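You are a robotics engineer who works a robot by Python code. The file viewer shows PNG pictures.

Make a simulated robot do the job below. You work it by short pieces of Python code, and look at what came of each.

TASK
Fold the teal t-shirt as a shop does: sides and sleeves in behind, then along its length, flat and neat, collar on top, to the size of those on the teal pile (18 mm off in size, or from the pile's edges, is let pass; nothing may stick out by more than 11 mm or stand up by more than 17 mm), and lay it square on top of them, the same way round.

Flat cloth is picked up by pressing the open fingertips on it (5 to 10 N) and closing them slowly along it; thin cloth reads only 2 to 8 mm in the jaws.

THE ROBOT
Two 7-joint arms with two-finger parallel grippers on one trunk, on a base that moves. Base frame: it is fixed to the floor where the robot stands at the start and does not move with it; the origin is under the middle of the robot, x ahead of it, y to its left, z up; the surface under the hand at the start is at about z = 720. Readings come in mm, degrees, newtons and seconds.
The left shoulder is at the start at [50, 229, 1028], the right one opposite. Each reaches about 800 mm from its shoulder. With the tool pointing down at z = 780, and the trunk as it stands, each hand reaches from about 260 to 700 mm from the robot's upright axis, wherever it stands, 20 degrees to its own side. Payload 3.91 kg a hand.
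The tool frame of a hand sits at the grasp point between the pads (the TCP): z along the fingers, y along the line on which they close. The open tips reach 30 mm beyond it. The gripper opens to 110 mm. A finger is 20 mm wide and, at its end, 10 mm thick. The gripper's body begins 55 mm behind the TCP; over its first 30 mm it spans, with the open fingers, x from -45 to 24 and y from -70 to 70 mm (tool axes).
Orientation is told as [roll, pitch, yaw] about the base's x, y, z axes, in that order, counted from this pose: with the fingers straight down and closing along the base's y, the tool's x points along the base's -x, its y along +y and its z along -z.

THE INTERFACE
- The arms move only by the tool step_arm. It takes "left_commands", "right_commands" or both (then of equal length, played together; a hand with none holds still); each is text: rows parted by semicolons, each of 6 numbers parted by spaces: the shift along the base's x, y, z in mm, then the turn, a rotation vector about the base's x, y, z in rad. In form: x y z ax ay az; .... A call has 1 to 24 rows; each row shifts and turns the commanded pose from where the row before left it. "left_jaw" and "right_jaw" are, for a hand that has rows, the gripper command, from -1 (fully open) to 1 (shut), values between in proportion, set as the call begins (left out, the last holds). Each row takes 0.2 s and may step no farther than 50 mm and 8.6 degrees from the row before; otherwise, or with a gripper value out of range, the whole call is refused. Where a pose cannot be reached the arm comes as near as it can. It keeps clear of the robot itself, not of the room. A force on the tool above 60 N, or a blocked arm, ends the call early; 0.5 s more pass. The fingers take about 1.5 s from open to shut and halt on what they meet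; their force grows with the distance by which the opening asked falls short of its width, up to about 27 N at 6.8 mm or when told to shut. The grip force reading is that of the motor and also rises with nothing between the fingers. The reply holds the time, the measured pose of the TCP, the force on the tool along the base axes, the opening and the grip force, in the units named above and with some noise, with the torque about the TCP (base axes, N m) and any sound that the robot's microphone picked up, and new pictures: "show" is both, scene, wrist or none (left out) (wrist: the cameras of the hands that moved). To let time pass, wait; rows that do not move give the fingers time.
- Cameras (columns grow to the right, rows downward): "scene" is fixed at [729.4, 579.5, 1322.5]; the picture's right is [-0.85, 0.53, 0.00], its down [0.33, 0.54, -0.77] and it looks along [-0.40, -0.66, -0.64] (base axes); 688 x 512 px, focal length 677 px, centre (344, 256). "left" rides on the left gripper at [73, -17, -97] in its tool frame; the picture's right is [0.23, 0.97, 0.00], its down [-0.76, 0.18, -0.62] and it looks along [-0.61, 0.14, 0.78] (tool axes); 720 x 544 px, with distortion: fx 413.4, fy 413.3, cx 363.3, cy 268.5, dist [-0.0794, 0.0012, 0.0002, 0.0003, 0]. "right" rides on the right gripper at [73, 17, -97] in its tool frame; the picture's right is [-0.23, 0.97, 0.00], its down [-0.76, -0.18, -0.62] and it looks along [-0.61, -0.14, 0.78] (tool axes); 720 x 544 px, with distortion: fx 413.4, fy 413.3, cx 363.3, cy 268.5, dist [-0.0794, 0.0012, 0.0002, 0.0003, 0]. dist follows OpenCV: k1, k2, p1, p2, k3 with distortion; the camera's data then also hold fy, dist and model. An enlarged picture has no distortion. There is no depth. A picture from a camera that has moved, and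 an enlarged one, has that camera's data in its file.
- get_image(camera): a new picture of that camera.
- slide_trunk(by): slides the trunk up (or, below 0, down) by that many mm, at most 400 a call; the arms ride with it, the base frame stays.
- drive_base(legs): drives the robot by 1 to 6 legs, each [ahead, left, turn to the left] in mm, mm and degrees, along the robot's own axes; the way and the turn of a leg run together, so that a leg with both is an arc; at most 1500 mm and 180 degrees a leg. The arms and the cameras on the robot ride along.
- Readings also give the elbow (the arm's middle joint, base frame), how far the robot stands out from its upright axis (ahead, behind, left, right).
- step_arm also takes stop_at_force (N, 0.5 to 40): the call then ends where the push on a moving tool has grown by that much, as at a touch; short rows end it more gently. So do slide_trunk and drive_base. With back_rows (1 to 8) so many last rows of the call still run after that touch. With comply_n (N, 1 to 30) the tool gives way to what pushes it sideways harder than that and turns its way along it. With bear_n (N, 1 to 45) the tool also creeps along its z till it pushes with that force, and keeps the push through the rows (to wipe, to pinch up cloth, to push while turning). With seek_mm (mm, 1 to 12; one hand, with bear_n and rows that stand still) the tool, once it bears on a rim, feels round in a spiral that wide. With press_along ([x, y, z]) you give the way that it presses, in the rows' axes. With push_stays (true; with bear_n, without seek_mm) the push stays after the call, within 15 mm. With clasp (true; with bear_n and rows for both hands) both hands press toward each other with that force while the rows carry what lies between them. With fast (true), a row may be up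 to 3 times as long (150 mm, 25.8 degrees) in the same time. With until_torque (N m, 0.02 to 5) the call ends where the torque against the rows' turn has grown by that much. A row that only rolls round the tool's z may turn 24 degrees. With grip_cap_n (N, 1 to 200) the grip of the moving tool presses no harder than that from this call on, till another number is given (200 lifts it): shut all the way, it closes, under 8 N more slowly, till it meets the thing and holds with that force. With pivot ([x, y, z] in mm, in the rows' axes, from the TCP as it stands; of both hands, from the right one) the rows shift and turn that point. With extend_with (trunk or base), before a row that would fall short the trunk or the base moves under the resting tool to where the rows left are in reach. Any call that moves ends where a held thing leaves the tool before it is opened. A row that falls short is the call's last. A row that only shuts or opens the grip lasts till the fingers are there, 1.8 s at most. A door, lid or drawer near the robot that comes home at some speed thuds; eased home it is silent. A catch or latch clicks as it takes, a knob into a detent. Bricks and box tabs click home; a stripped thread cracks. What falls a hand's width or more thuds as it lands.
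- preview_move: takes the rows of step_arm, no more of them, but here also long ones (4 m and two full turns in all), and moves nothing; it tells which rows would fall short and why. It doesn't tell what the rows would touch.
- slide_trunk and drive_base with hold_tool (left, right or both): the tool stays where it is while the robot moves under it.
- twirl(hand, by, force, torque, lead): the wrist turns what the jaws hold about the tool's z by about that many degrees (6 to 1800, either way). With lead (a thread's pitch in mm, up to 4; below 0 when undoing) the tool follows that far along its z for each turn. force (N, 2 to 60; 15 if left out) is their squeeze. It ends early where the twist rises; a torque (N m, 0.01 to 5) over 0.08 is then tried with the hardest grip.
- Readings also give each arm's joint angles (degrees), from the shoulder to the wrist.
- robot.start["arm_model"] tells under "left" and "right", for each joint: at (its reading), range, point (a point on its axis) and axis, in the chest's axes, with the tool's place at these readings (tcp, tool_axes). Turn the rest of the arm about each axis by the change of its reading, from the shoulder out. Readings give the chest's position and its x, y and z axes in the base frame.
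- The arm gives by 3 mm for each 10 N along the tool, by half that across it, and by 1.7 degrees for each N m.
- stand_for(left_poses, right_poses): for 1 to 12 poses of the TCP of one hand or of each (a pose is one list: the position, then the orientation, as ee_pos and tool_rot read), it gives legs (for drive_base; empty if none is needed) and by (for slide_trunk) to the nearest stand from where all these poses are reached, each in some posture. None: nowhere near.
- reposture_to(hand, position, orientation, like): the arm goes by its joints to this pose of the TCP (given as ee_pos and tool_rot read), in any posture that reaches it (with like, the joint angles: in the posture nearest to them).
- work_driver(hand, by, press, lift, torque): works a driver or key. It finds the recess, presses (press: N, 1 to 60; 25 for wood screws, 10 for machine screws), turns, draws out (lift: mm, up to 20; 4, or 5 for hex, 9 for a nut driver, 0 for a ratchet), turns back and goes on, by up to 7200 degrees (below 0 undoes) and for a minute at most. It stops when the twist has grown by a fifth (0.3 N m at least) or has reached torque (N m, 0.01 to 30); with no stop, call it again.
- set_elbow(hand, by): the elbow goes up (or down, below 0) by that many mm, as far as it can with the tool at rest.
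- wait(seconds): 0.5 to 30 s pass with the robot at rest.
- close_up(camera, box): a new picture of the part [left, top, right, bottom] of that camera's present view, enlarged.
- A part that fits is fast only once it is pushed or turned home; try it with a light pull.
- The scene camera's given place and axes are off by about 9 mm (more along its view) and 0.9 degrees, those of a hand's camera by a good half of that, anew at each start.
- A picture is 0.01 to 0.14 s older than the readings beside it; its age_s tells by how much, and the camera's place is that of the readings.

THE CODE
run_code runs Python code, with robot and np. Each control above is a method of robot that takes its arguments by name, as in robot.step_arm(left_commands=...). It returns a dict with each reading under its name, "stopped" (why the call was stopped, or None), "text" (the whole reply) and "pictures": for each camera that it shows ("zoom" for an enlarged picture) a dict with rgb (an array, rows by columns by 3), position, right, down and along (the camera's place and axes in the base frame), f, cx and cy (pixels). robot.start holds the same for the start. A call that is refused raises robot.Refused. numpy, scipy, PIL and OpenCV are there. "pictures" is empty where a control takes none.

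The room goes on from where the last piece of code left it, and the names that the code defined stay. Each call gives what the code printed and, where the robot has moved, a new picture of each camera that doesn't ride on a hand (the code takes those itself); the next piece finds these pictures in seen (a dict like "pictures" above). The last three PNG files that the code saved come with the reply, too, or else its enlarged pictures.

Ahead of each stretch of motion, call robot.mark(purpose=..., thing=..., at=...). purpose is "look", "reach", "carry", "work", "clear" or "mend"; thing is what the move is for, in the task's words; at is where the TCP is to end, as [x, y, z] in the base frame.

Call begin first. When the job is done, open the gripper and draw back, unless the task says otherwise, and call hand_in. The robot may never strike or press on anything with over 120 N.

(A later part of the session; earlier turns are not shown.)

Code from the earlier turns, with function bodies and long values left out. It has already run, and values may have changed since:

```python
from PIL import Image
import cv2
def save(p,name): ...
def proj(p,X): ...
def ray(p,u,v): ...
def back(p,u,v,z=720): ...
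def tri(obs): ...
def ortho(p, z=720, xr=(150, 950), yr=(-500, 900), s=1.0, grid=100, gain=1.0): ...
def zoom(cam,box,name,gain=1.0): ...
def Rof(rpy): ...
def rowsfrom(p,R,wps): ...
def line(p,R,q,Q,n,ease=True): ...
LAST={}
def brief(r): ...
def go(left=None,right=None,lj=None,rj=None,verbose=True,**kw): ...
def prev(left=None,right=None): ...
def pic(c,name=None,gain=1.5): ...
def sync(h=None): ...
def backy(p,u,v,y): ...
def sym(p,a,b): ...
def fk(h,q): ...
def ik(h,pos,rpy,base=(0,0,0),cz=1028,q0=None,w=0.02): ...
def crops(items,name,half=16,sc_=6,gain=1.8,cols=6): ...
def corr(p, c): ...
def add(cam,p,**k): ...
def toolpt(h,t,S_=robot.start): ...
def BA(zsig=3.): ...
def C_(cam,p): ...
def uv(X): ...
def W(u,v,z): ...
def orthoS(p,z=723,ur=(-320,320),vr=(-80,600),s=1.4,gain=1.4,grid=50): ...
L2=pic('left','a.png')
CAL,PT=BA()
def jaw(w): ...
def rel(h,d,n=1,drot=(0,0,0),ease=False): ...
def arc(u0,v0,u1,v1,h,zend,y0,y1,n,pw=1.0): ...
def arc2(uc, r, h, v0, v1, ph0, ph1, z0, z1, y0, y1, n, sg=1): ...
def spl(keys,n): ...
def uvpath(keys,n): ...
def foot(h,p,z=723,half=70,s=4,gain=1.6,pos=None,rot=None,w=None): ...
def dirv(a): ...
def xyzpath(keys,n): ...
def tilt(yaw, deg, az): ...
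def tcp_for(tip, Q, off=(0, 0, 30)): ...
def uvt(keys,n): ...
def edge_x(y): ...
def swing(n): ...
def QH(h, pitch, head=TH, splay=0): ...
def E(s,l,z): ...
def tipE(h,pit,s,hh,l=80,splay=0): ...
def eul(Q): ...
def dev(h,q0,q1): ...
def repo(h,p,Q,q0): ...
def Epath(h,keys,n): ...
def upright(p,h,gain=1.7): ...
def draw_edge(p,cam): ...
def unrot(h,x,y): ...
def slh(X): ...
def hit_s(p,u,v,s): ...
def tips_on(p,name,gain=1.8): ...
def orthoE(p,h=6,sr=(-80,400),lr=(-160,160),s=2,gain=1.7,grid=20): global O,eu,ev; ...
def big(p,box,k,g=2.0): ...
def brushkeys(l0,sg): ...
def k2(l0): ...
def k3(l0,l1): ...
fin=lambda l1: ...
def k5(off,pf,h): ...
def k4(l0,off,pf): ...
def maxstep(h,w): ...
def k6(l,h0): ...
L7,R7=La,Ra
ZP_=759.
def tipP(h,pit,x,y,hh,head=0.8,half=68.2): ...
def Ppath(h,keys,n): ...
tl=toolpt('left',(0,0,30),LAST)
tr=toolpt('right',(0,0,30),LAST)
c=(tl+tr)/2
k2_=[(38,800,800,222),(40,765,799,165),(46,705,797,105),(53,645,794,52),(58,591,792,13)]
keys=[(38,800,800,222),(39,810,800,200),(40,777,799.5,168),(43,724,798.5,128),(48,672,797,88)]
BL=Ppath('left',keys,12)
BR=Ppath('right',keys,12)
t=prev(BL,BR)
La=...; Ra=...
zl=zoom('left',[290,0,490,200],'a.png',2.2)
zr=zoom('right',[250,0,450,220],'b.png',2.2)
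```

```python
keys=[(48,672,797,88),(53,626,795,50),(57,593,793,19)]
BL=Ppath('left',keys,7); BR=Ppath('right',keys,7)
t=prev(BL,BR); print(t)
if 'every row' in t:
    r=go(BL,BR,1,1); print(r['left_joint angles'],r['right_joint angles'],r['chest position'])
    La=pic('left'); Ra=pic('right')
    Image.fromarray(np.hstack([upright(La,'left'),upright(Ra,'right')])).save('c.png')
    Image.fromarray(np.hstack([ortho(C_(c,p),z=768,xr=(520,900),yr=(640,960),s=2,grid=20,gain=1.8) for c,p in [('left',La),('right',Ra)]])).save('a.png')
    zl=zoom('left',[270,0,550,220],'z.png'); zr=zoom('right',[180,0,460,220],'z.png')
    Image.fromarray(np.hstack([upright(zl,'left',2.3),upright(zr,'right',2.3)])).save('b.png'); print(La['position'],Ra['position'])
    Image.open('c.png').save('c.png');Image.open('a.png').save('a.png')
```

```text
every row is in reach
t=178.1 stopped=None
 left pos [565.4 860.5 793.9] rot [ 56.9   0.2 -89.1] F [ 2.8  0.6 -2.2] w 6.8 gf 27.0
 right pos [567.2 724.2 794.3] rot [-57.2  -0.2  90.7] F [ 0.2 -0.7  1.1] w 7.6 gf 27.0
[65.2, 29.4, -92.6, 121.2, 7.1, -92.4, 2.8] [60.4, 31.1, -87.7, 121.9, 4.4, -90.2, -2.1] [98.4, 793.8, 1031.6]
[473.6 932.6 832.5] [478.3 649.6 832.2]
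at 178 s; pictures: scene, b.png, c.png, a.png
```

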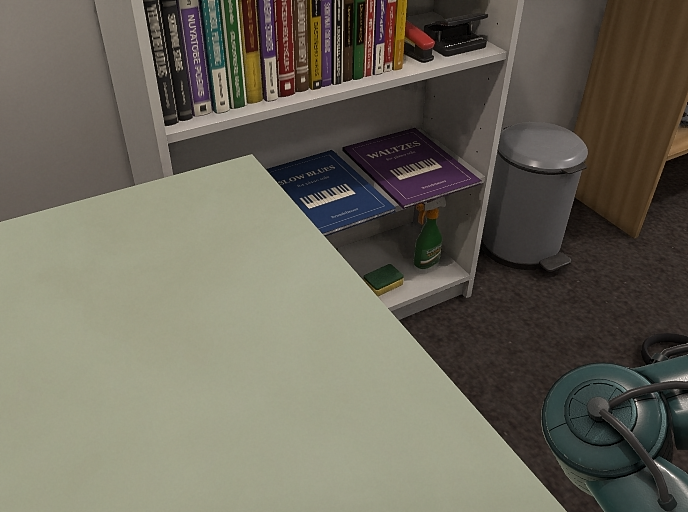

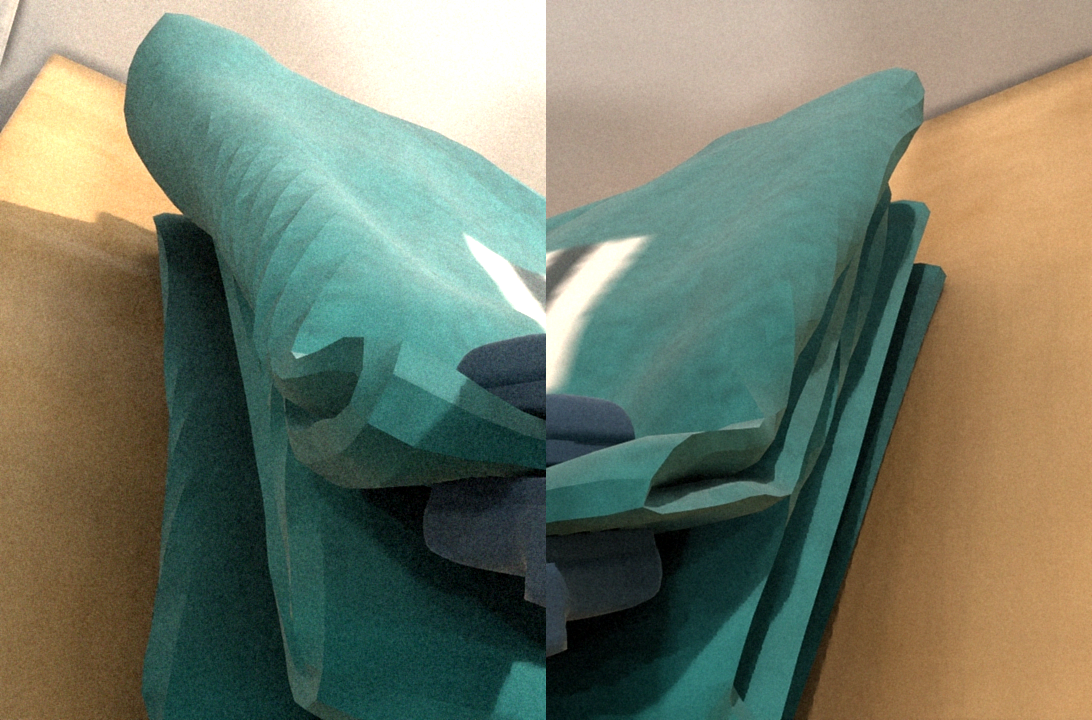

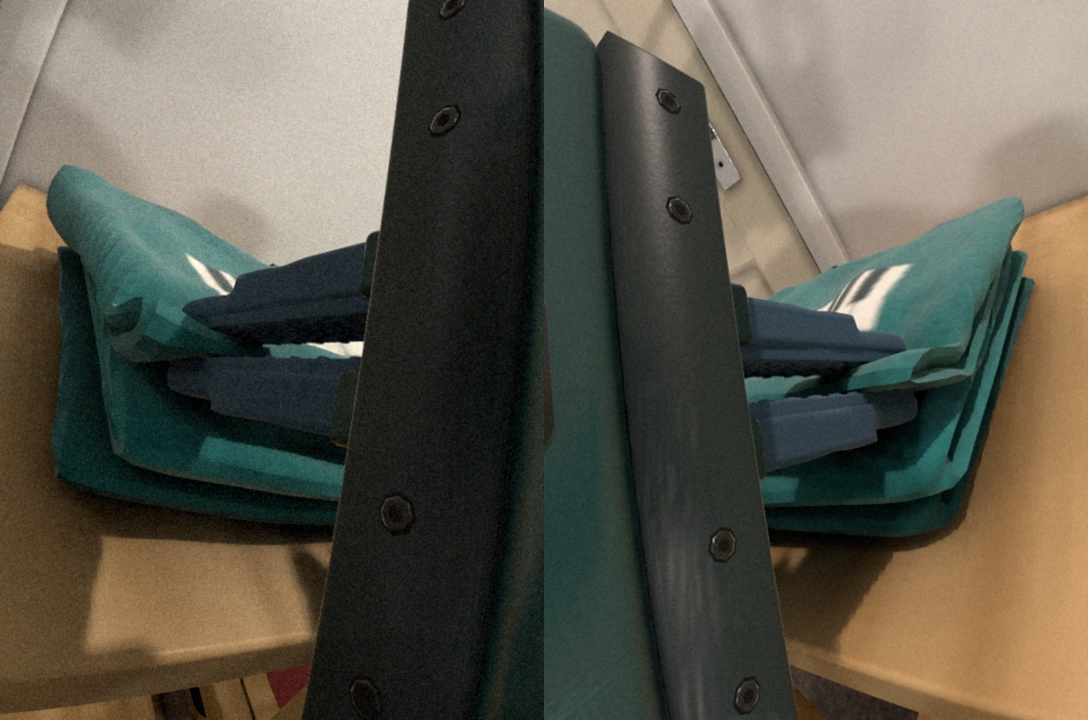

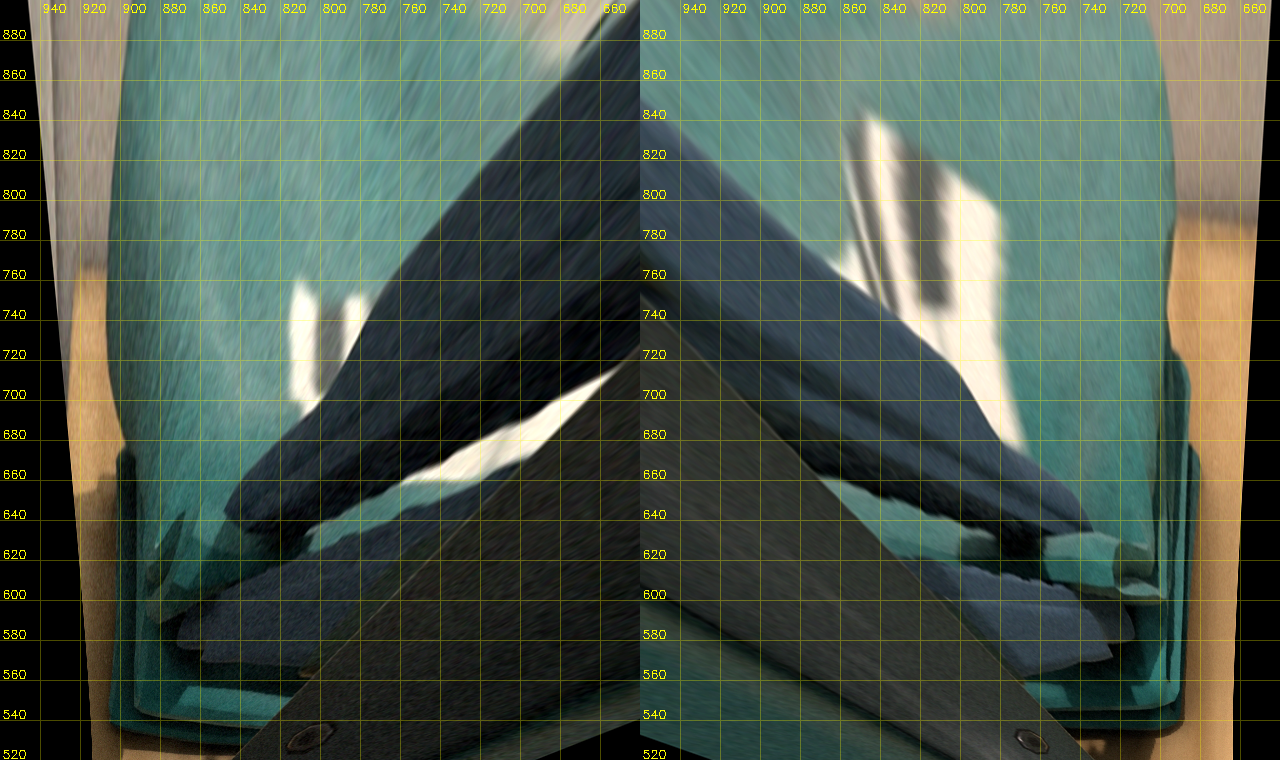

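```python
def hit_x(p,u,v,x):
    d=ray(p,u,v); return p['position']+d*(x-p['position'][0])/d[0]
cl=C_('left',La); cr=C_('right',Ra)
for x in [730,780]:
    print(x)
    for nm,p,h,a,b in [('L top',cl,'left',63,166),('L out',cl,'left',47,200),('L bottom',cl,'left',75,248),('L pile low corner',cl,'left',59,247),('L ridge mid',cl,'left',180,215),('L ridge mid2',cl,'left',240,252),
                   ('R top',cr,'right',1018,198),('R out',cr,'right',1024,210),('R pile corner',cr,'right',1027,252),('R pile low',cr,'right',1034,280),('R ridge mid',cr,'right',920,228),('R ridge mid2',cr,'right',840,265)]:
        print('  ',nm,np.round(hit_x(p,*unrot(h,a,b),x)))
for nm,p,h,a,b in [('L pile near corner',cl,'left',118,458),('R pile near corner',cr,'right',950,490)]:
    print(nm,np.round(hit_x(p,*unrot(h,a,b),570)),np.round(back(p,*unrot(h,a,b),748)))
```

```text
730
   L top [730. 906. 792.]
   L out [730. 908. 772.]
   L bottom [730. 886. 752.]
   L pile low corner [730. 894. 750.]
   L ridge mid [730. 838. 795.]
   L ridge mid2 [730. 790. 790.]
   R top [730. 682. 793.]
   R out [730. 682. 786.]
   R pile corner [730. 688. 763.]
   R pile low [730. 690. 746.]
   R ridge mid [730. 738. 800.]
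   R ridge mid2 [730. 800. 801.]
780
   L top [780. 903. 785.]
   L out [780. 905. 761.]
   L bottom [780. 878. 737.]
   L pile low corner [780. 888. 734.]
   L ridge mid [780. 821. 788.]
   L ridge mid2 [780. 763. 782.]
   R top [780. 689. 784.]
   R out [780. 688. 776.]
   R pile corner [780. 695. 748.]
   R pile low [780. 698. 727.]
   R ridge mid [780. 756. 793.]
   R ridge mid2 [780. 830. 793.]
L pile near corner [570. 880. 745.] [567. 882. 748.]
R pile near corner [570. 707. 747.] [569. 706. 748.]
at 178 s; pictures: none, as the robot has not moved
```

```python
keys=[(57,593,793,19),(57,590,793,16),(57,588,793,14)]
r=go(Ppath('left',keys,2),Ppath('right',keys,2),1,1)
keys=[(57,588,793,14),(57,589,793,17),(57,577,793,17),(57,560,793,17),(55,545,793,24)]
robot.mark(purpose='clear',thing='folded teal t-shirt',at=list(tipP('right',20,680,793,150)[0]))
r=go(Ppath('left',keys,8),Ppath('right',keys,8),jaw(22),jaw(22))
keys=[(55,545,793,24,0.8,68),(45,560,793,70,0.8,72),(28,620,793,120,0.5,80),(10,690,793,150,0,88)]
BL=Ppath('left',keys,11); BR=Ppath('right',keys,11)
t=prev(BL,BR); print(t)
if 'every row' in t:
    r=go(BL,BR,jaw(60),jaw(60))
    La=pic('left'); Ra=pic('right'); L8,R8=La,Ra
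    Image.fromarray(np.hstack([upright(La,'left'),upright(Ra,'right')])).save('c.png')
    Image.fromarray(np.hstack([ortho(C_(c,p),z=775,xr=(520,860),yr=(640,960),s=2,grid=20,gain=1.8) for c,p in [('left',La),('right',Ra)]])).save('a.png')
```

```text
t=178.9 stopped=None
 left pos [561.2 860.4 789.9] rot [ 57.    0.2 -89.1] F [ 3.3  0.7 -1. ] w 6.8 gf 27.3
 right pos [563.6 724.3 792. ] rot [-57.6  -0.4  90.5] F [ 2.1 -0.5  3.9] w 7.6 gf 27.0
t=181.1 stopped=None
 left pos [517.9 861.2 800.1] rot [ 54.9   0.2 -89.4] F [ 2.5  0.8 -2.5] w 22.0 gf 0.1
 right pos [519.9 723.9 799.9] rot [-55.1   0.   91.1] F [-0.1 -1.   0.2] w 21.6 gf 0.4
every row is in reach
t=184.1 stopped=None
 left pos [683.3 880.7 938.4] rot [ 10.2   0.  -90.1] F [ 0.3 -0.3 -0.8] w 60.1 gf 0.0
 right pos [684.1 704.9 938.3] rot [-10.   0.  90.] F [ 0.  -0.2  0.4] w 59.8 gf 0.1
at 184 s; pictures: scene, c.png, a.png
```

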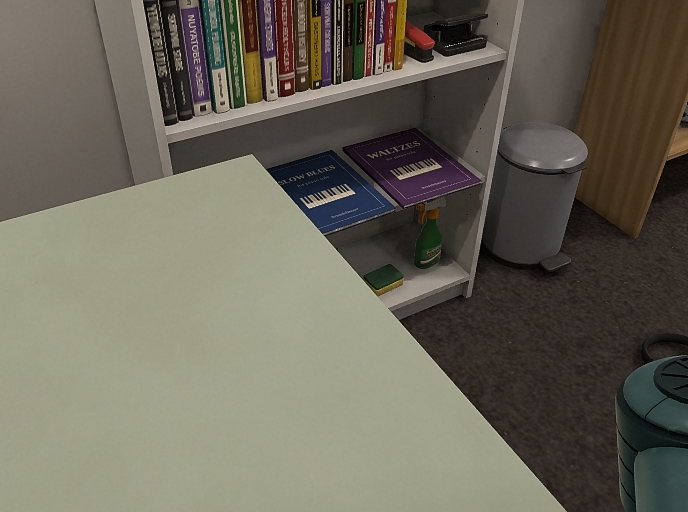

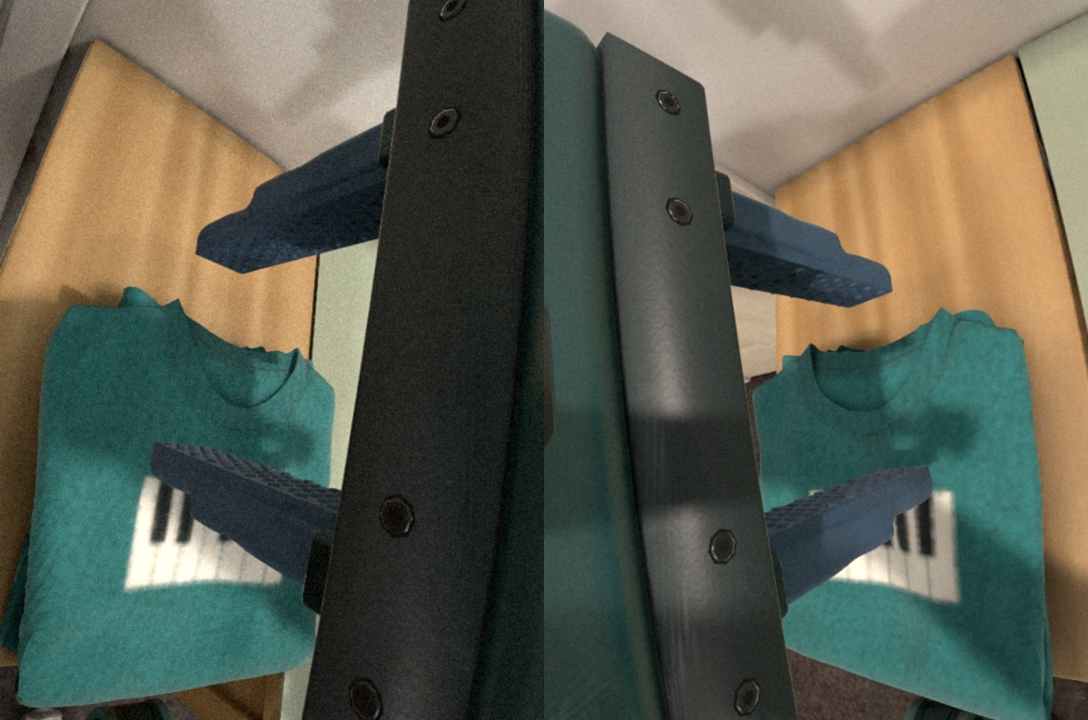

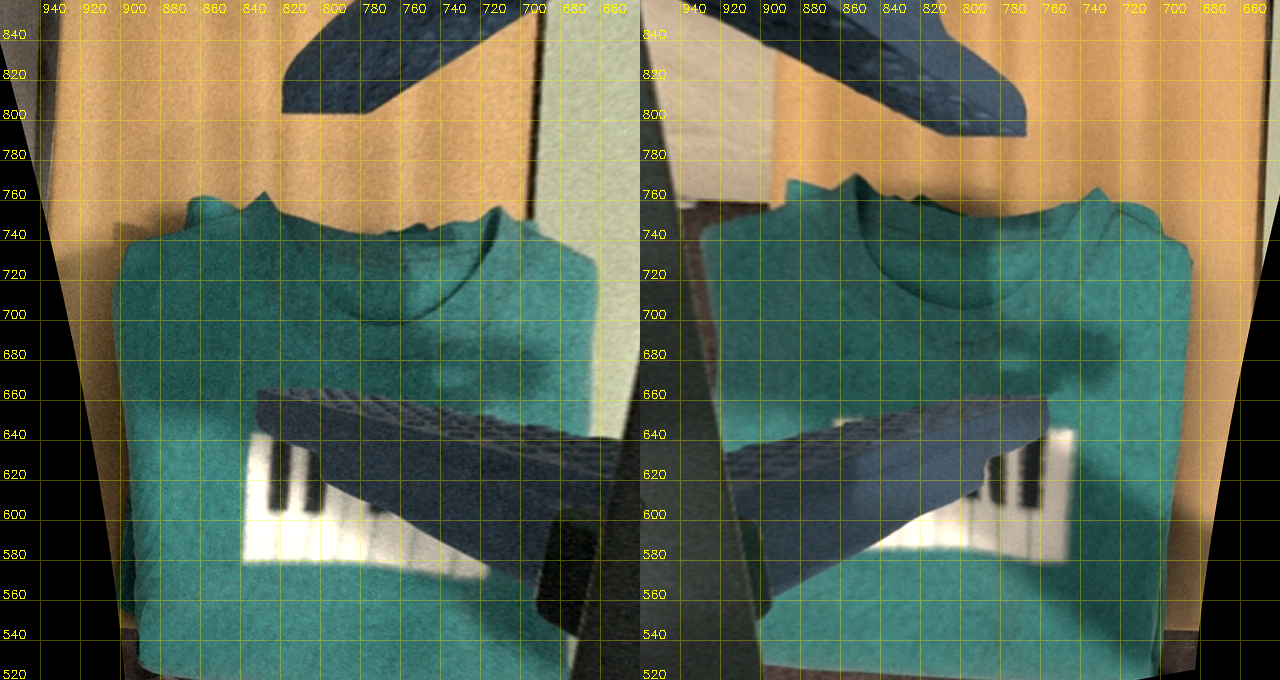

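```python
zl=zoom('left',[0,0,460,350],'z.png'); zr=zoom('right',[280,0,720,340],'z.png')
Image.fromarray(np.hstack([upright(zl,'left',2.0),upright(zr,'right',2.0)])).save('a.png')
zl2=zoom('left',[300,30,450,350],'z.png'); zr2=zoom('right',[290,40,440,350],'z.png')
Image.fromarray(np.vstack([upright(zl2,'left',2.0)[150:570],upright(zr2,'right',2.0)[150:570]])).save('b.png')
print(zl2['rgb'].shape)
cl=C_('left',L8); cr=C_('right',R8)
for nm,a,b in [('neckL',(179,299),(812,344)),('neckR',(298,347),(943,308)),('cornerL',(68,309),(755,392)),('cornerR',(334,385),(1021,334)),('neckline',(248,406),(865,410)),('bitL',(124,290),(786,356)),('bitR',(311,364),(990,316)),('stool farL',(95,39),(776,192)),('printL',(148,477),(809,490))]:
    X,e=tri([(cl,*unrot('left',*a)),(cr,*unrot('right',*b))]); print(nm,np.round(X),e)
```

```text
(546, 720, 3)
neckL [761. 834. 792.] [array([5.1, 1.7]), array([ 4.2, -1.5])]
neckR [755. 723. 790.] [array([4.1, 1.3]), array([ 5.2, -1.7])]
cornerL [733. 901. 795.] [array([7.4, 2.1]), array([ 4.6, -1.3])]
cornerR [728. 681. 791.] [array([0.4, 0.1]), array([ 0.7, -0.2])]
neckline [697. 781. 805.] [array([5.5, 1.1]), array([ 5.6, -1.1])]
bitL [759. 869. 786.] [array([8. , 2.6]), array([ 5.7, -1.9])]
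bitR [746. 698. 781.] [array([2. , 0.6]), array([ 2.8, -0.9])]
stool farL [988. 920. 738.] [array([4.8, 2. ]), array([ 3., -2.])]
printL [648. 843. 798.] [array([6.8, 0.8]), array([ 5.3, -0.2])]
at 184 s; pictures: a.png, z.png, b.png
```

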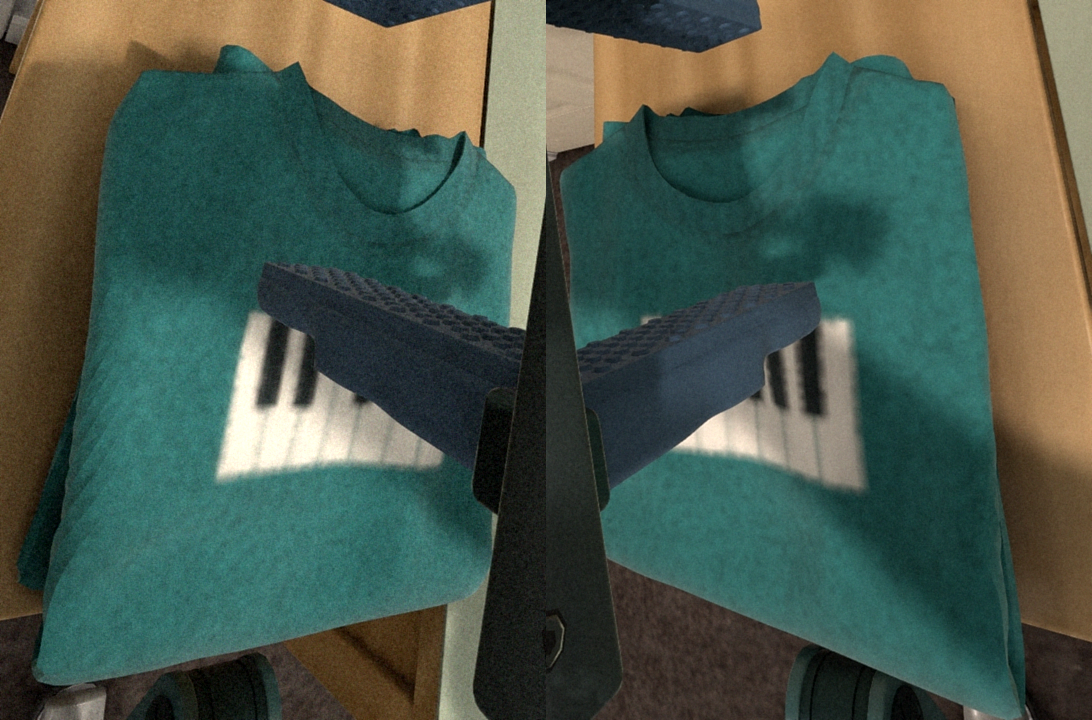

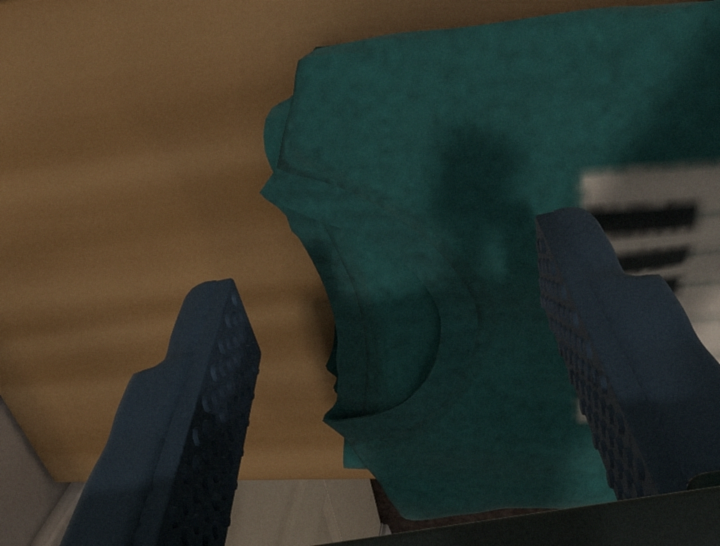

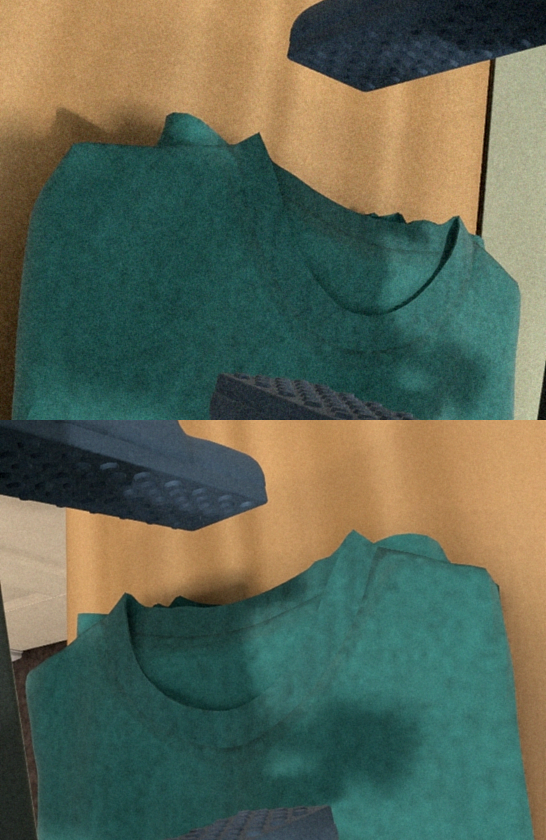

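```python
L9=pic('left');R9=pic('right')
im=np.hstack([upright(L9,'left',1.7),upright(R9,'right',1.7)])
Image.fromarray(im).save('a.png')
Lc=C_('left',L9);Rc=C_('right',R9)
o1=ortho(Lc,z=772,xr=(470,870),yr=(640,940),s=2.0,grid=50,gain=1.7);o2=ortho(Rc,z=772,xr=(470,870),yr=(640,940),s=2.0,grid=50,gain=1.7)
Image.fromarray(np.hstack([o1,o2])).save('b.png')
print(CAL); print(Lc['position'],Rc['position'],L9['position'],R9['position'])
```

```text
{'scene': array([ 2.401936  , -1.84092566,  7.64136454,  0.02132453,  0.67341153,
        0.13998345]), 'left': array([-1.94358874,  1.89091397, 10.33008609, -0.10692132, -0.04041797,
       -0.06759723]), 'right': array([-5.42950668,  1.72172405,  0.05428351, -0.38214753, -0.06752202,
       -0.03887044])}
[ 650.70060142  946.14551547 1023.59141498] [ 656.83926308  631.00330545 1032.88202444] [ 649.6  954.3 1030.4] [ 651.5  630.9 1030.9]
at 184 s; pictures: a.png, b.png
```

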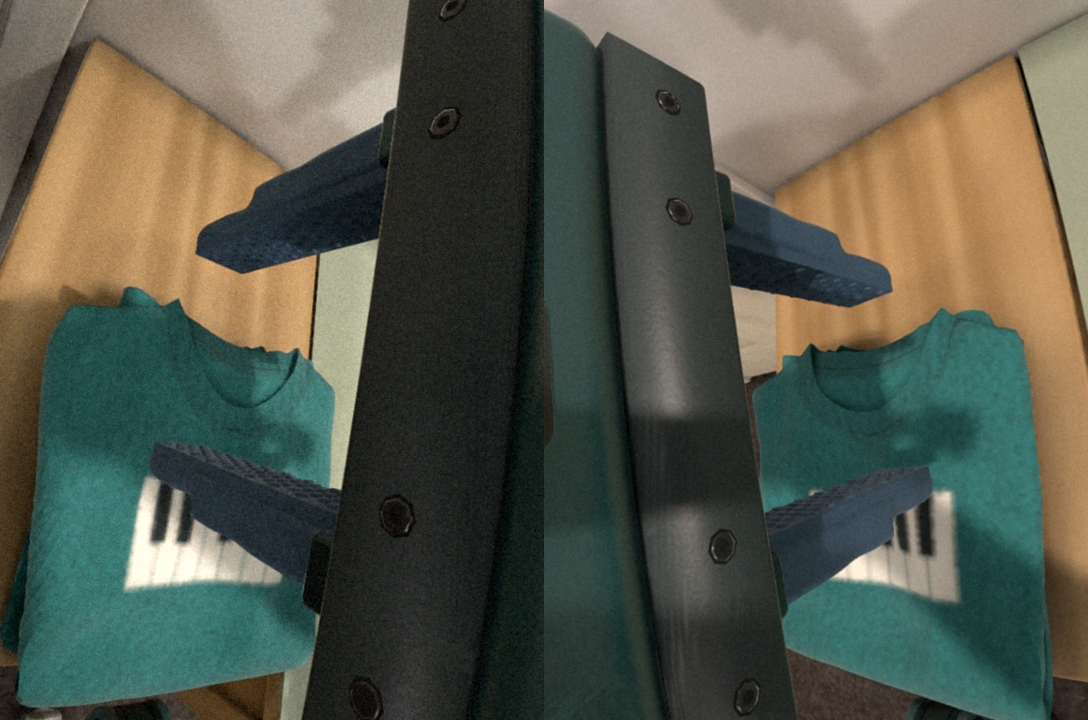

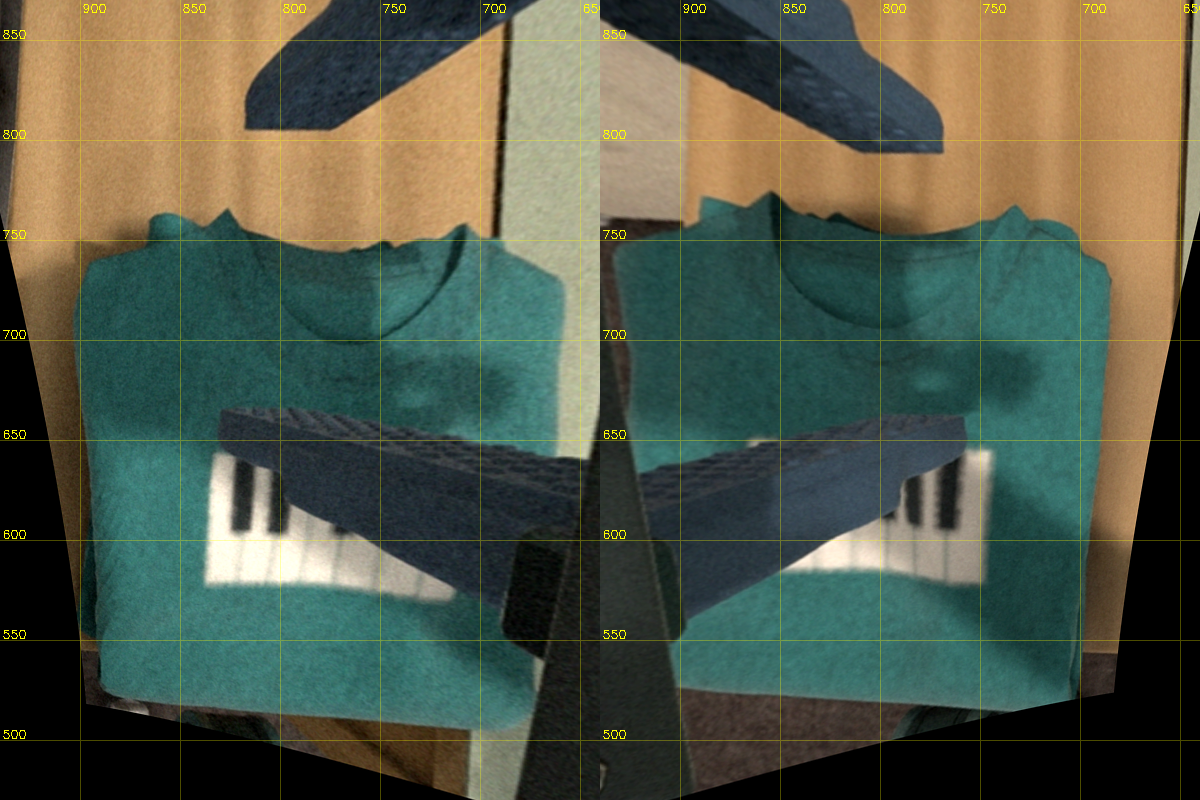

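```python
pics=[k for k,v in list(globals().items()) if isinstance(v,dict) and 'rgb' in v]
for k in pics:
    v=globals()[k]
    if v['position'][1]>560: print(k,np.round(v['position']),np.round(v['along'],2),v['rgb'].shape)
Image.fromarray(np.clip(np.rot90(L9['rgb'],1)*2.2,0,255).astype(np.uint8)).save('a.png')
S=pic('scene','b.png',1.3)
```

```text
p [480. 650. 837.] [ 0.73  0.62 -0.3 ] (544, 720, 3)
z2 [ 729.  580. 1322.] [-0.4  -0.66 -0.64] (512, 688, 3)
z6 [ 729.  580. 1322.] [-0.4  -0.66 -0.64] (512, 688, 3)
sc [ 729.  580. 1322.] [-0.4  -0.66 -0.64] (512, 688, 3)
s_ [ 724.  575. 1319.] [-0.41 -0.65 -0.64] (512, 688, 3)
L2 [ 417.  776. 1118.] [ 0.53  0.33 -0.78] (544, 720, 3)
z7 [ 417.  776. 1118.] [ 0.53  0.33 -0.78] (546, 720, 3)
z8 [ 417.  776. 1118.] [ 0.53  0.33 -0.78] (546, 720, 3)
cl [ 651.  946. 1024.] [ 0.27 -0.61 -0.74] (544, 720, 3)
La [ 650.  954. 1030.] [ 0.28 -0.61 -0.74] (544, 720, 3)
Ra [ 652.  631. 1031.] [ 0.28  0.61 -0.75] (544, 720, 3)
zs [ 729.  580. 1322.] [-0.4  -0.66 -0.64] (512, 688, 3)
zl [ 650.  954. 1030.] [ 0.28 -0.61 -0.74] (546, 720, 3)
zr [ 652.  631. 1031.] [ 0.28  0.61 -0.75] (546, 720, 3)
zs_ [ 724.  575. 1319.] [-0.41 -0.65 -0.64] (512, 688, 3)
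cr [ 657.  631. 1033.] [ 0.28  0.61 -0.74] (544, 720, 3)
sc2 [ 724.  575. 1319.] [-0.41 -0.65 -0.64] (512, 688, 3)
L7 [ 594.  940. 1103.] [ 0.44 -0.63 -0.64] (544, 720, 3)
R7 [ 580.  657. 1104.] [ 0.51  0.58 -0.64] (544, 720, 3)
L8 [ 650.  954. 1030.] [ 0.28 -0.61 -0.74] (544, 720, 3)
R8 [ 652.  631. 1031.] [ 0.28  0.61 -0.75] (544, 720, 3)
zl2 [ 650.  954. 1030.] [ 0.28 -0.61 -0.74] (546, 720, 3)
zr2 [ 652.  631. 1031.] [ 0.28  0.61 -0.75] (546, 720, 3)
L9 [ 650.  954. 1030.] [ 0.28 -0.61 -0.74] (544, 720, 3)
R9 [ 652.  631. 1031.] [ 0.28  0.61 -0.75] (544, 720, 3)
Lc [ 651.  946. 1024.] [ 0.27 -0.61 -0.74] (544, 720, 3)
Rc [ 657.  631. 1033.] [ 0.28  0.61 -0.74] (544, 720, 3)
at 184 s; pictures: a.png, b.png
```

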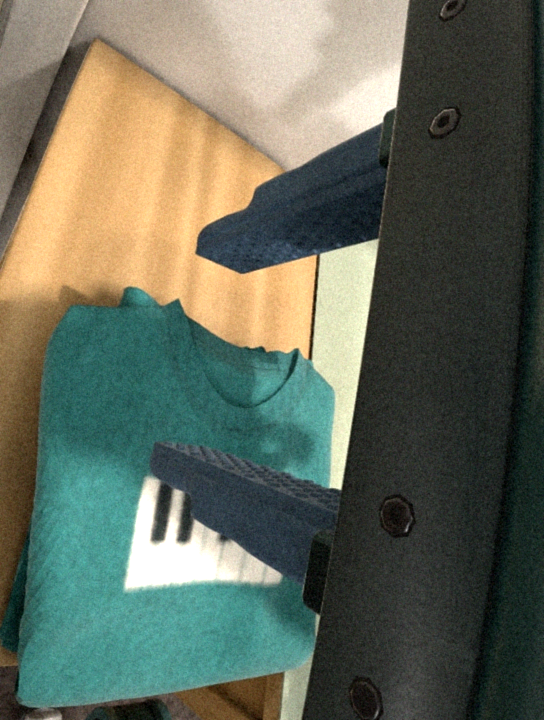

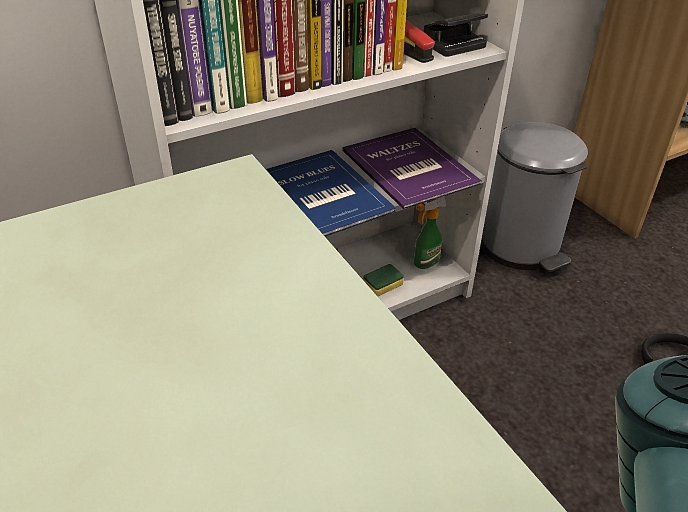

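```python
Image.fromarray(np.clip(L2['rgb']*1.7,0,255).astype(np.uint8)).save('a.png')
Image.fromarray(np.hstack([upright(L7,'left',1.7),upright(R7,'right',1.7)])).save('b.png')
Image.fromarray(np.clip(p['rgb']*1.7,0,255).astype(np.uint8)).save('c.png')
```

```text
at 184 s; pictures: a.png, b.png, c.png
```

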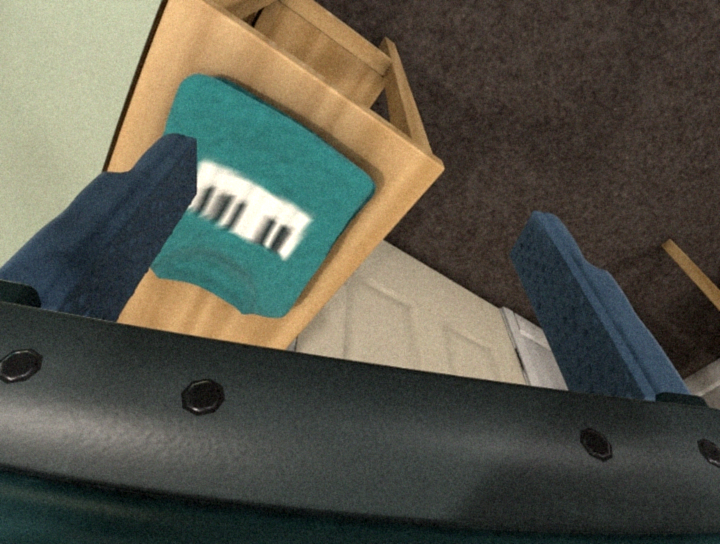

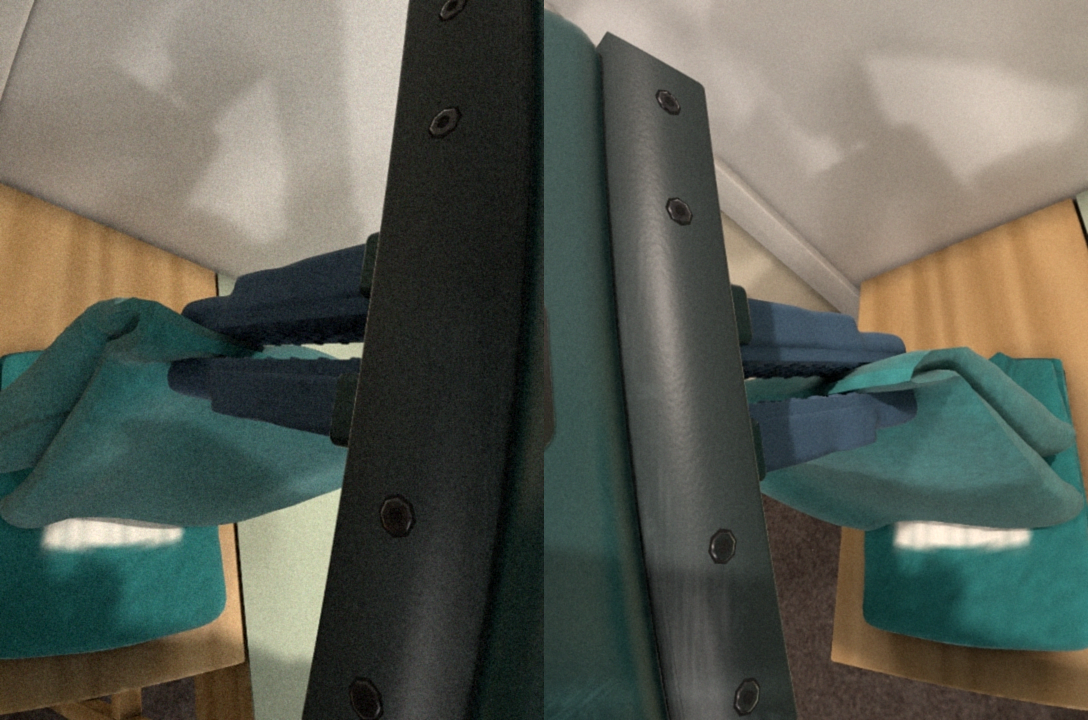

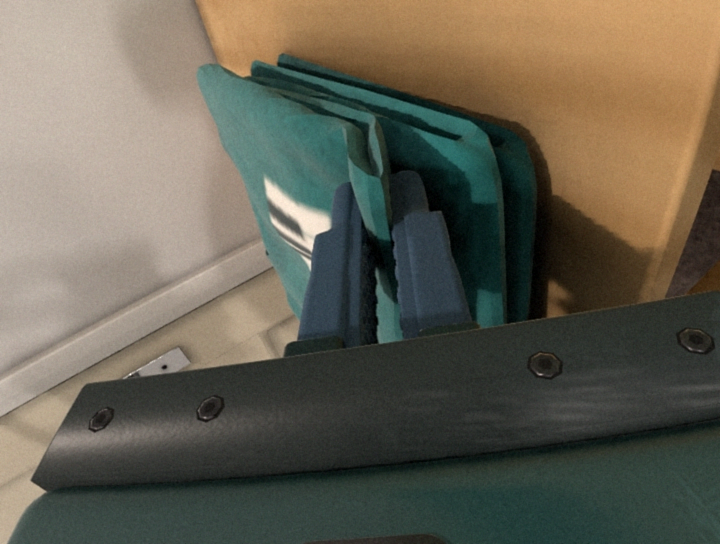

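```python
def zup(h,box,name=None,gain=1.8):
    # box in upright single-picture pixels (x0,y0,x1,y1)
    x0,y0,x1,y1=box
    if h=='left': b=[720-y1,x0,720-y0,x1]
    else: b=[y0,544-x1,y1,544-x0]
    z=robot.close_up(camera=h,box=[int(v) for v in b])['pictures']['zoom']
    im=upright(z,h,gain)
    if name: Image.fromarray(im).save(name)
    return z,im
z1,i1=zup('left',(0,400,242,720)); z2_,i2=zup('right',(302,400,544,720))
print(i1.shape,i2.shape)
Image.fromarray(np.hstack([i1,i2])).save('a.png')
z3,i3=zup('left',(0,200,242,520)); z4,i4=zup('right',(302,200,544,520))
Image.fromarray(np.hstack([i3,i4])).save('b.png')
o1=ortho(L9,z=720,xr=(480,1020),yr=(620,980),s=1.5,grid=50,gain=1.7);o2=ortho(R9,z=720,xr=(480,1020),yr=(620,980),s=1.5,grid=50,gain=1.7)
Image.fromarray(np.hstack([o1,o2])).save('c.png')
```

```text
(720, 546, 3) (720, 546, 3)
at 184 s; pictures: a.png, b.png, c.png
```

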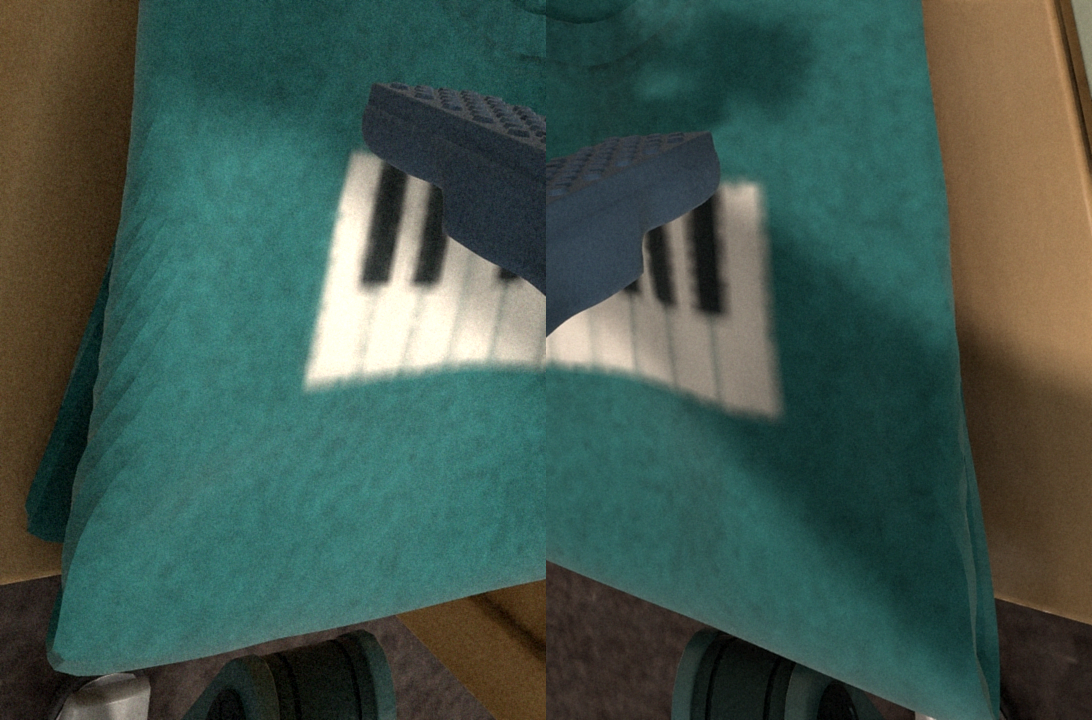

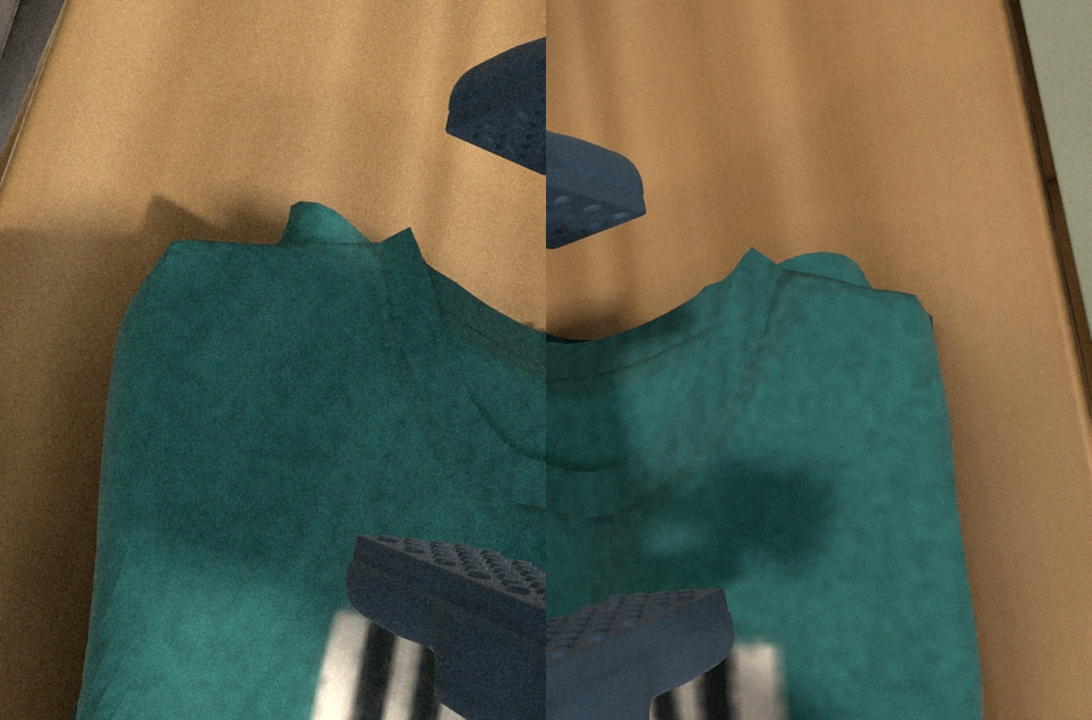

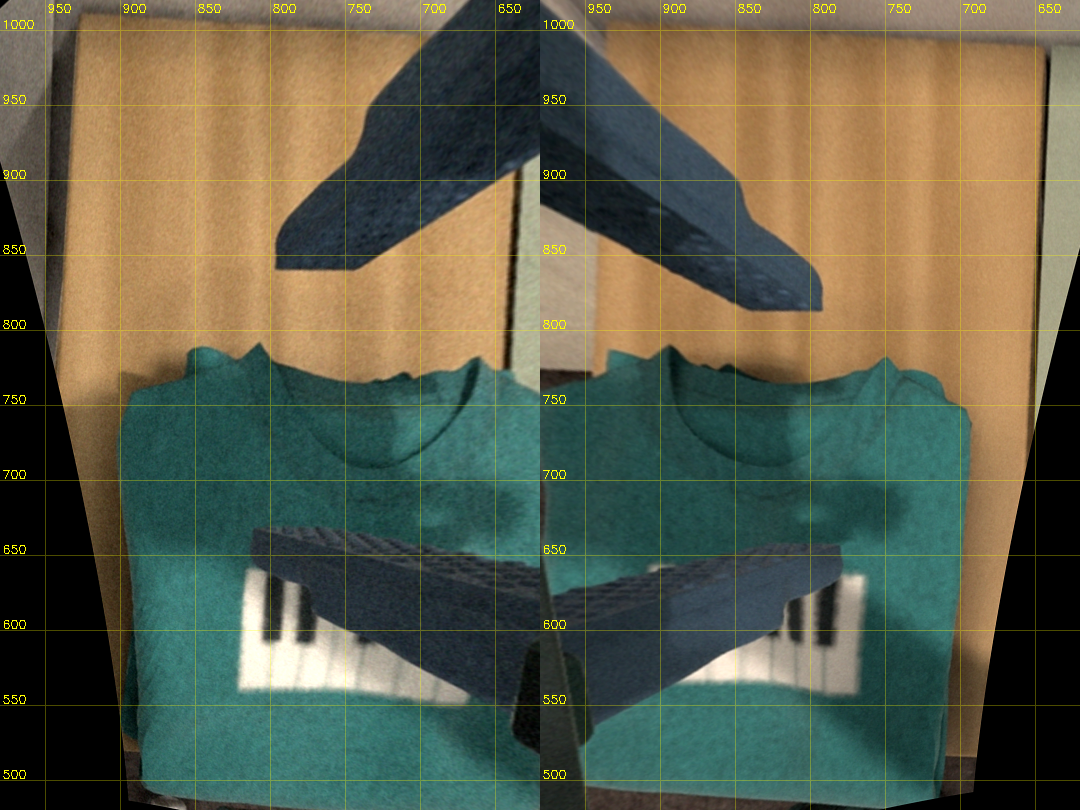

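```python
from scipy.optimize import least_squares
def avgpic(h,n=6):
    ps=[robot.get_image(camera=h)['pictures'][h] for _ in range(n)]
    q=dict(ps[0]); q['rgb']=np.mean([x['rgb'].astype(np.float32) for x in ps],0).astype(np.float32)
    for k in ['position','right','down','along']: q[k]=np.mean([x[k] for x in ps],0)
    return q
LA=avgpic('left',8);RA=avgpic('right',8)
def up2(p,h,box,s,gain=1.9):
    im=upright(p,h,gain); x0,y0,x1,y1=box
    return cv2.resize(im[y0:y1,x0:x1],None,fx=s,fy=s,interpolation=cv2.INTER_CUBIC)
Image.fromarray(up2(LA,'left',(0,250,360,460),3)).save('a.png')
Image.fromarray(up2(RA,'right',(184,270,544,480),3)).save('b.png')
Image.fromarray(np.hstack([upright(LA,'left',1.9),upright(RA,'right',1.9)])).save('c.png')
```

```text
at 184 s; pictures: a.png, b.png, c.png
```

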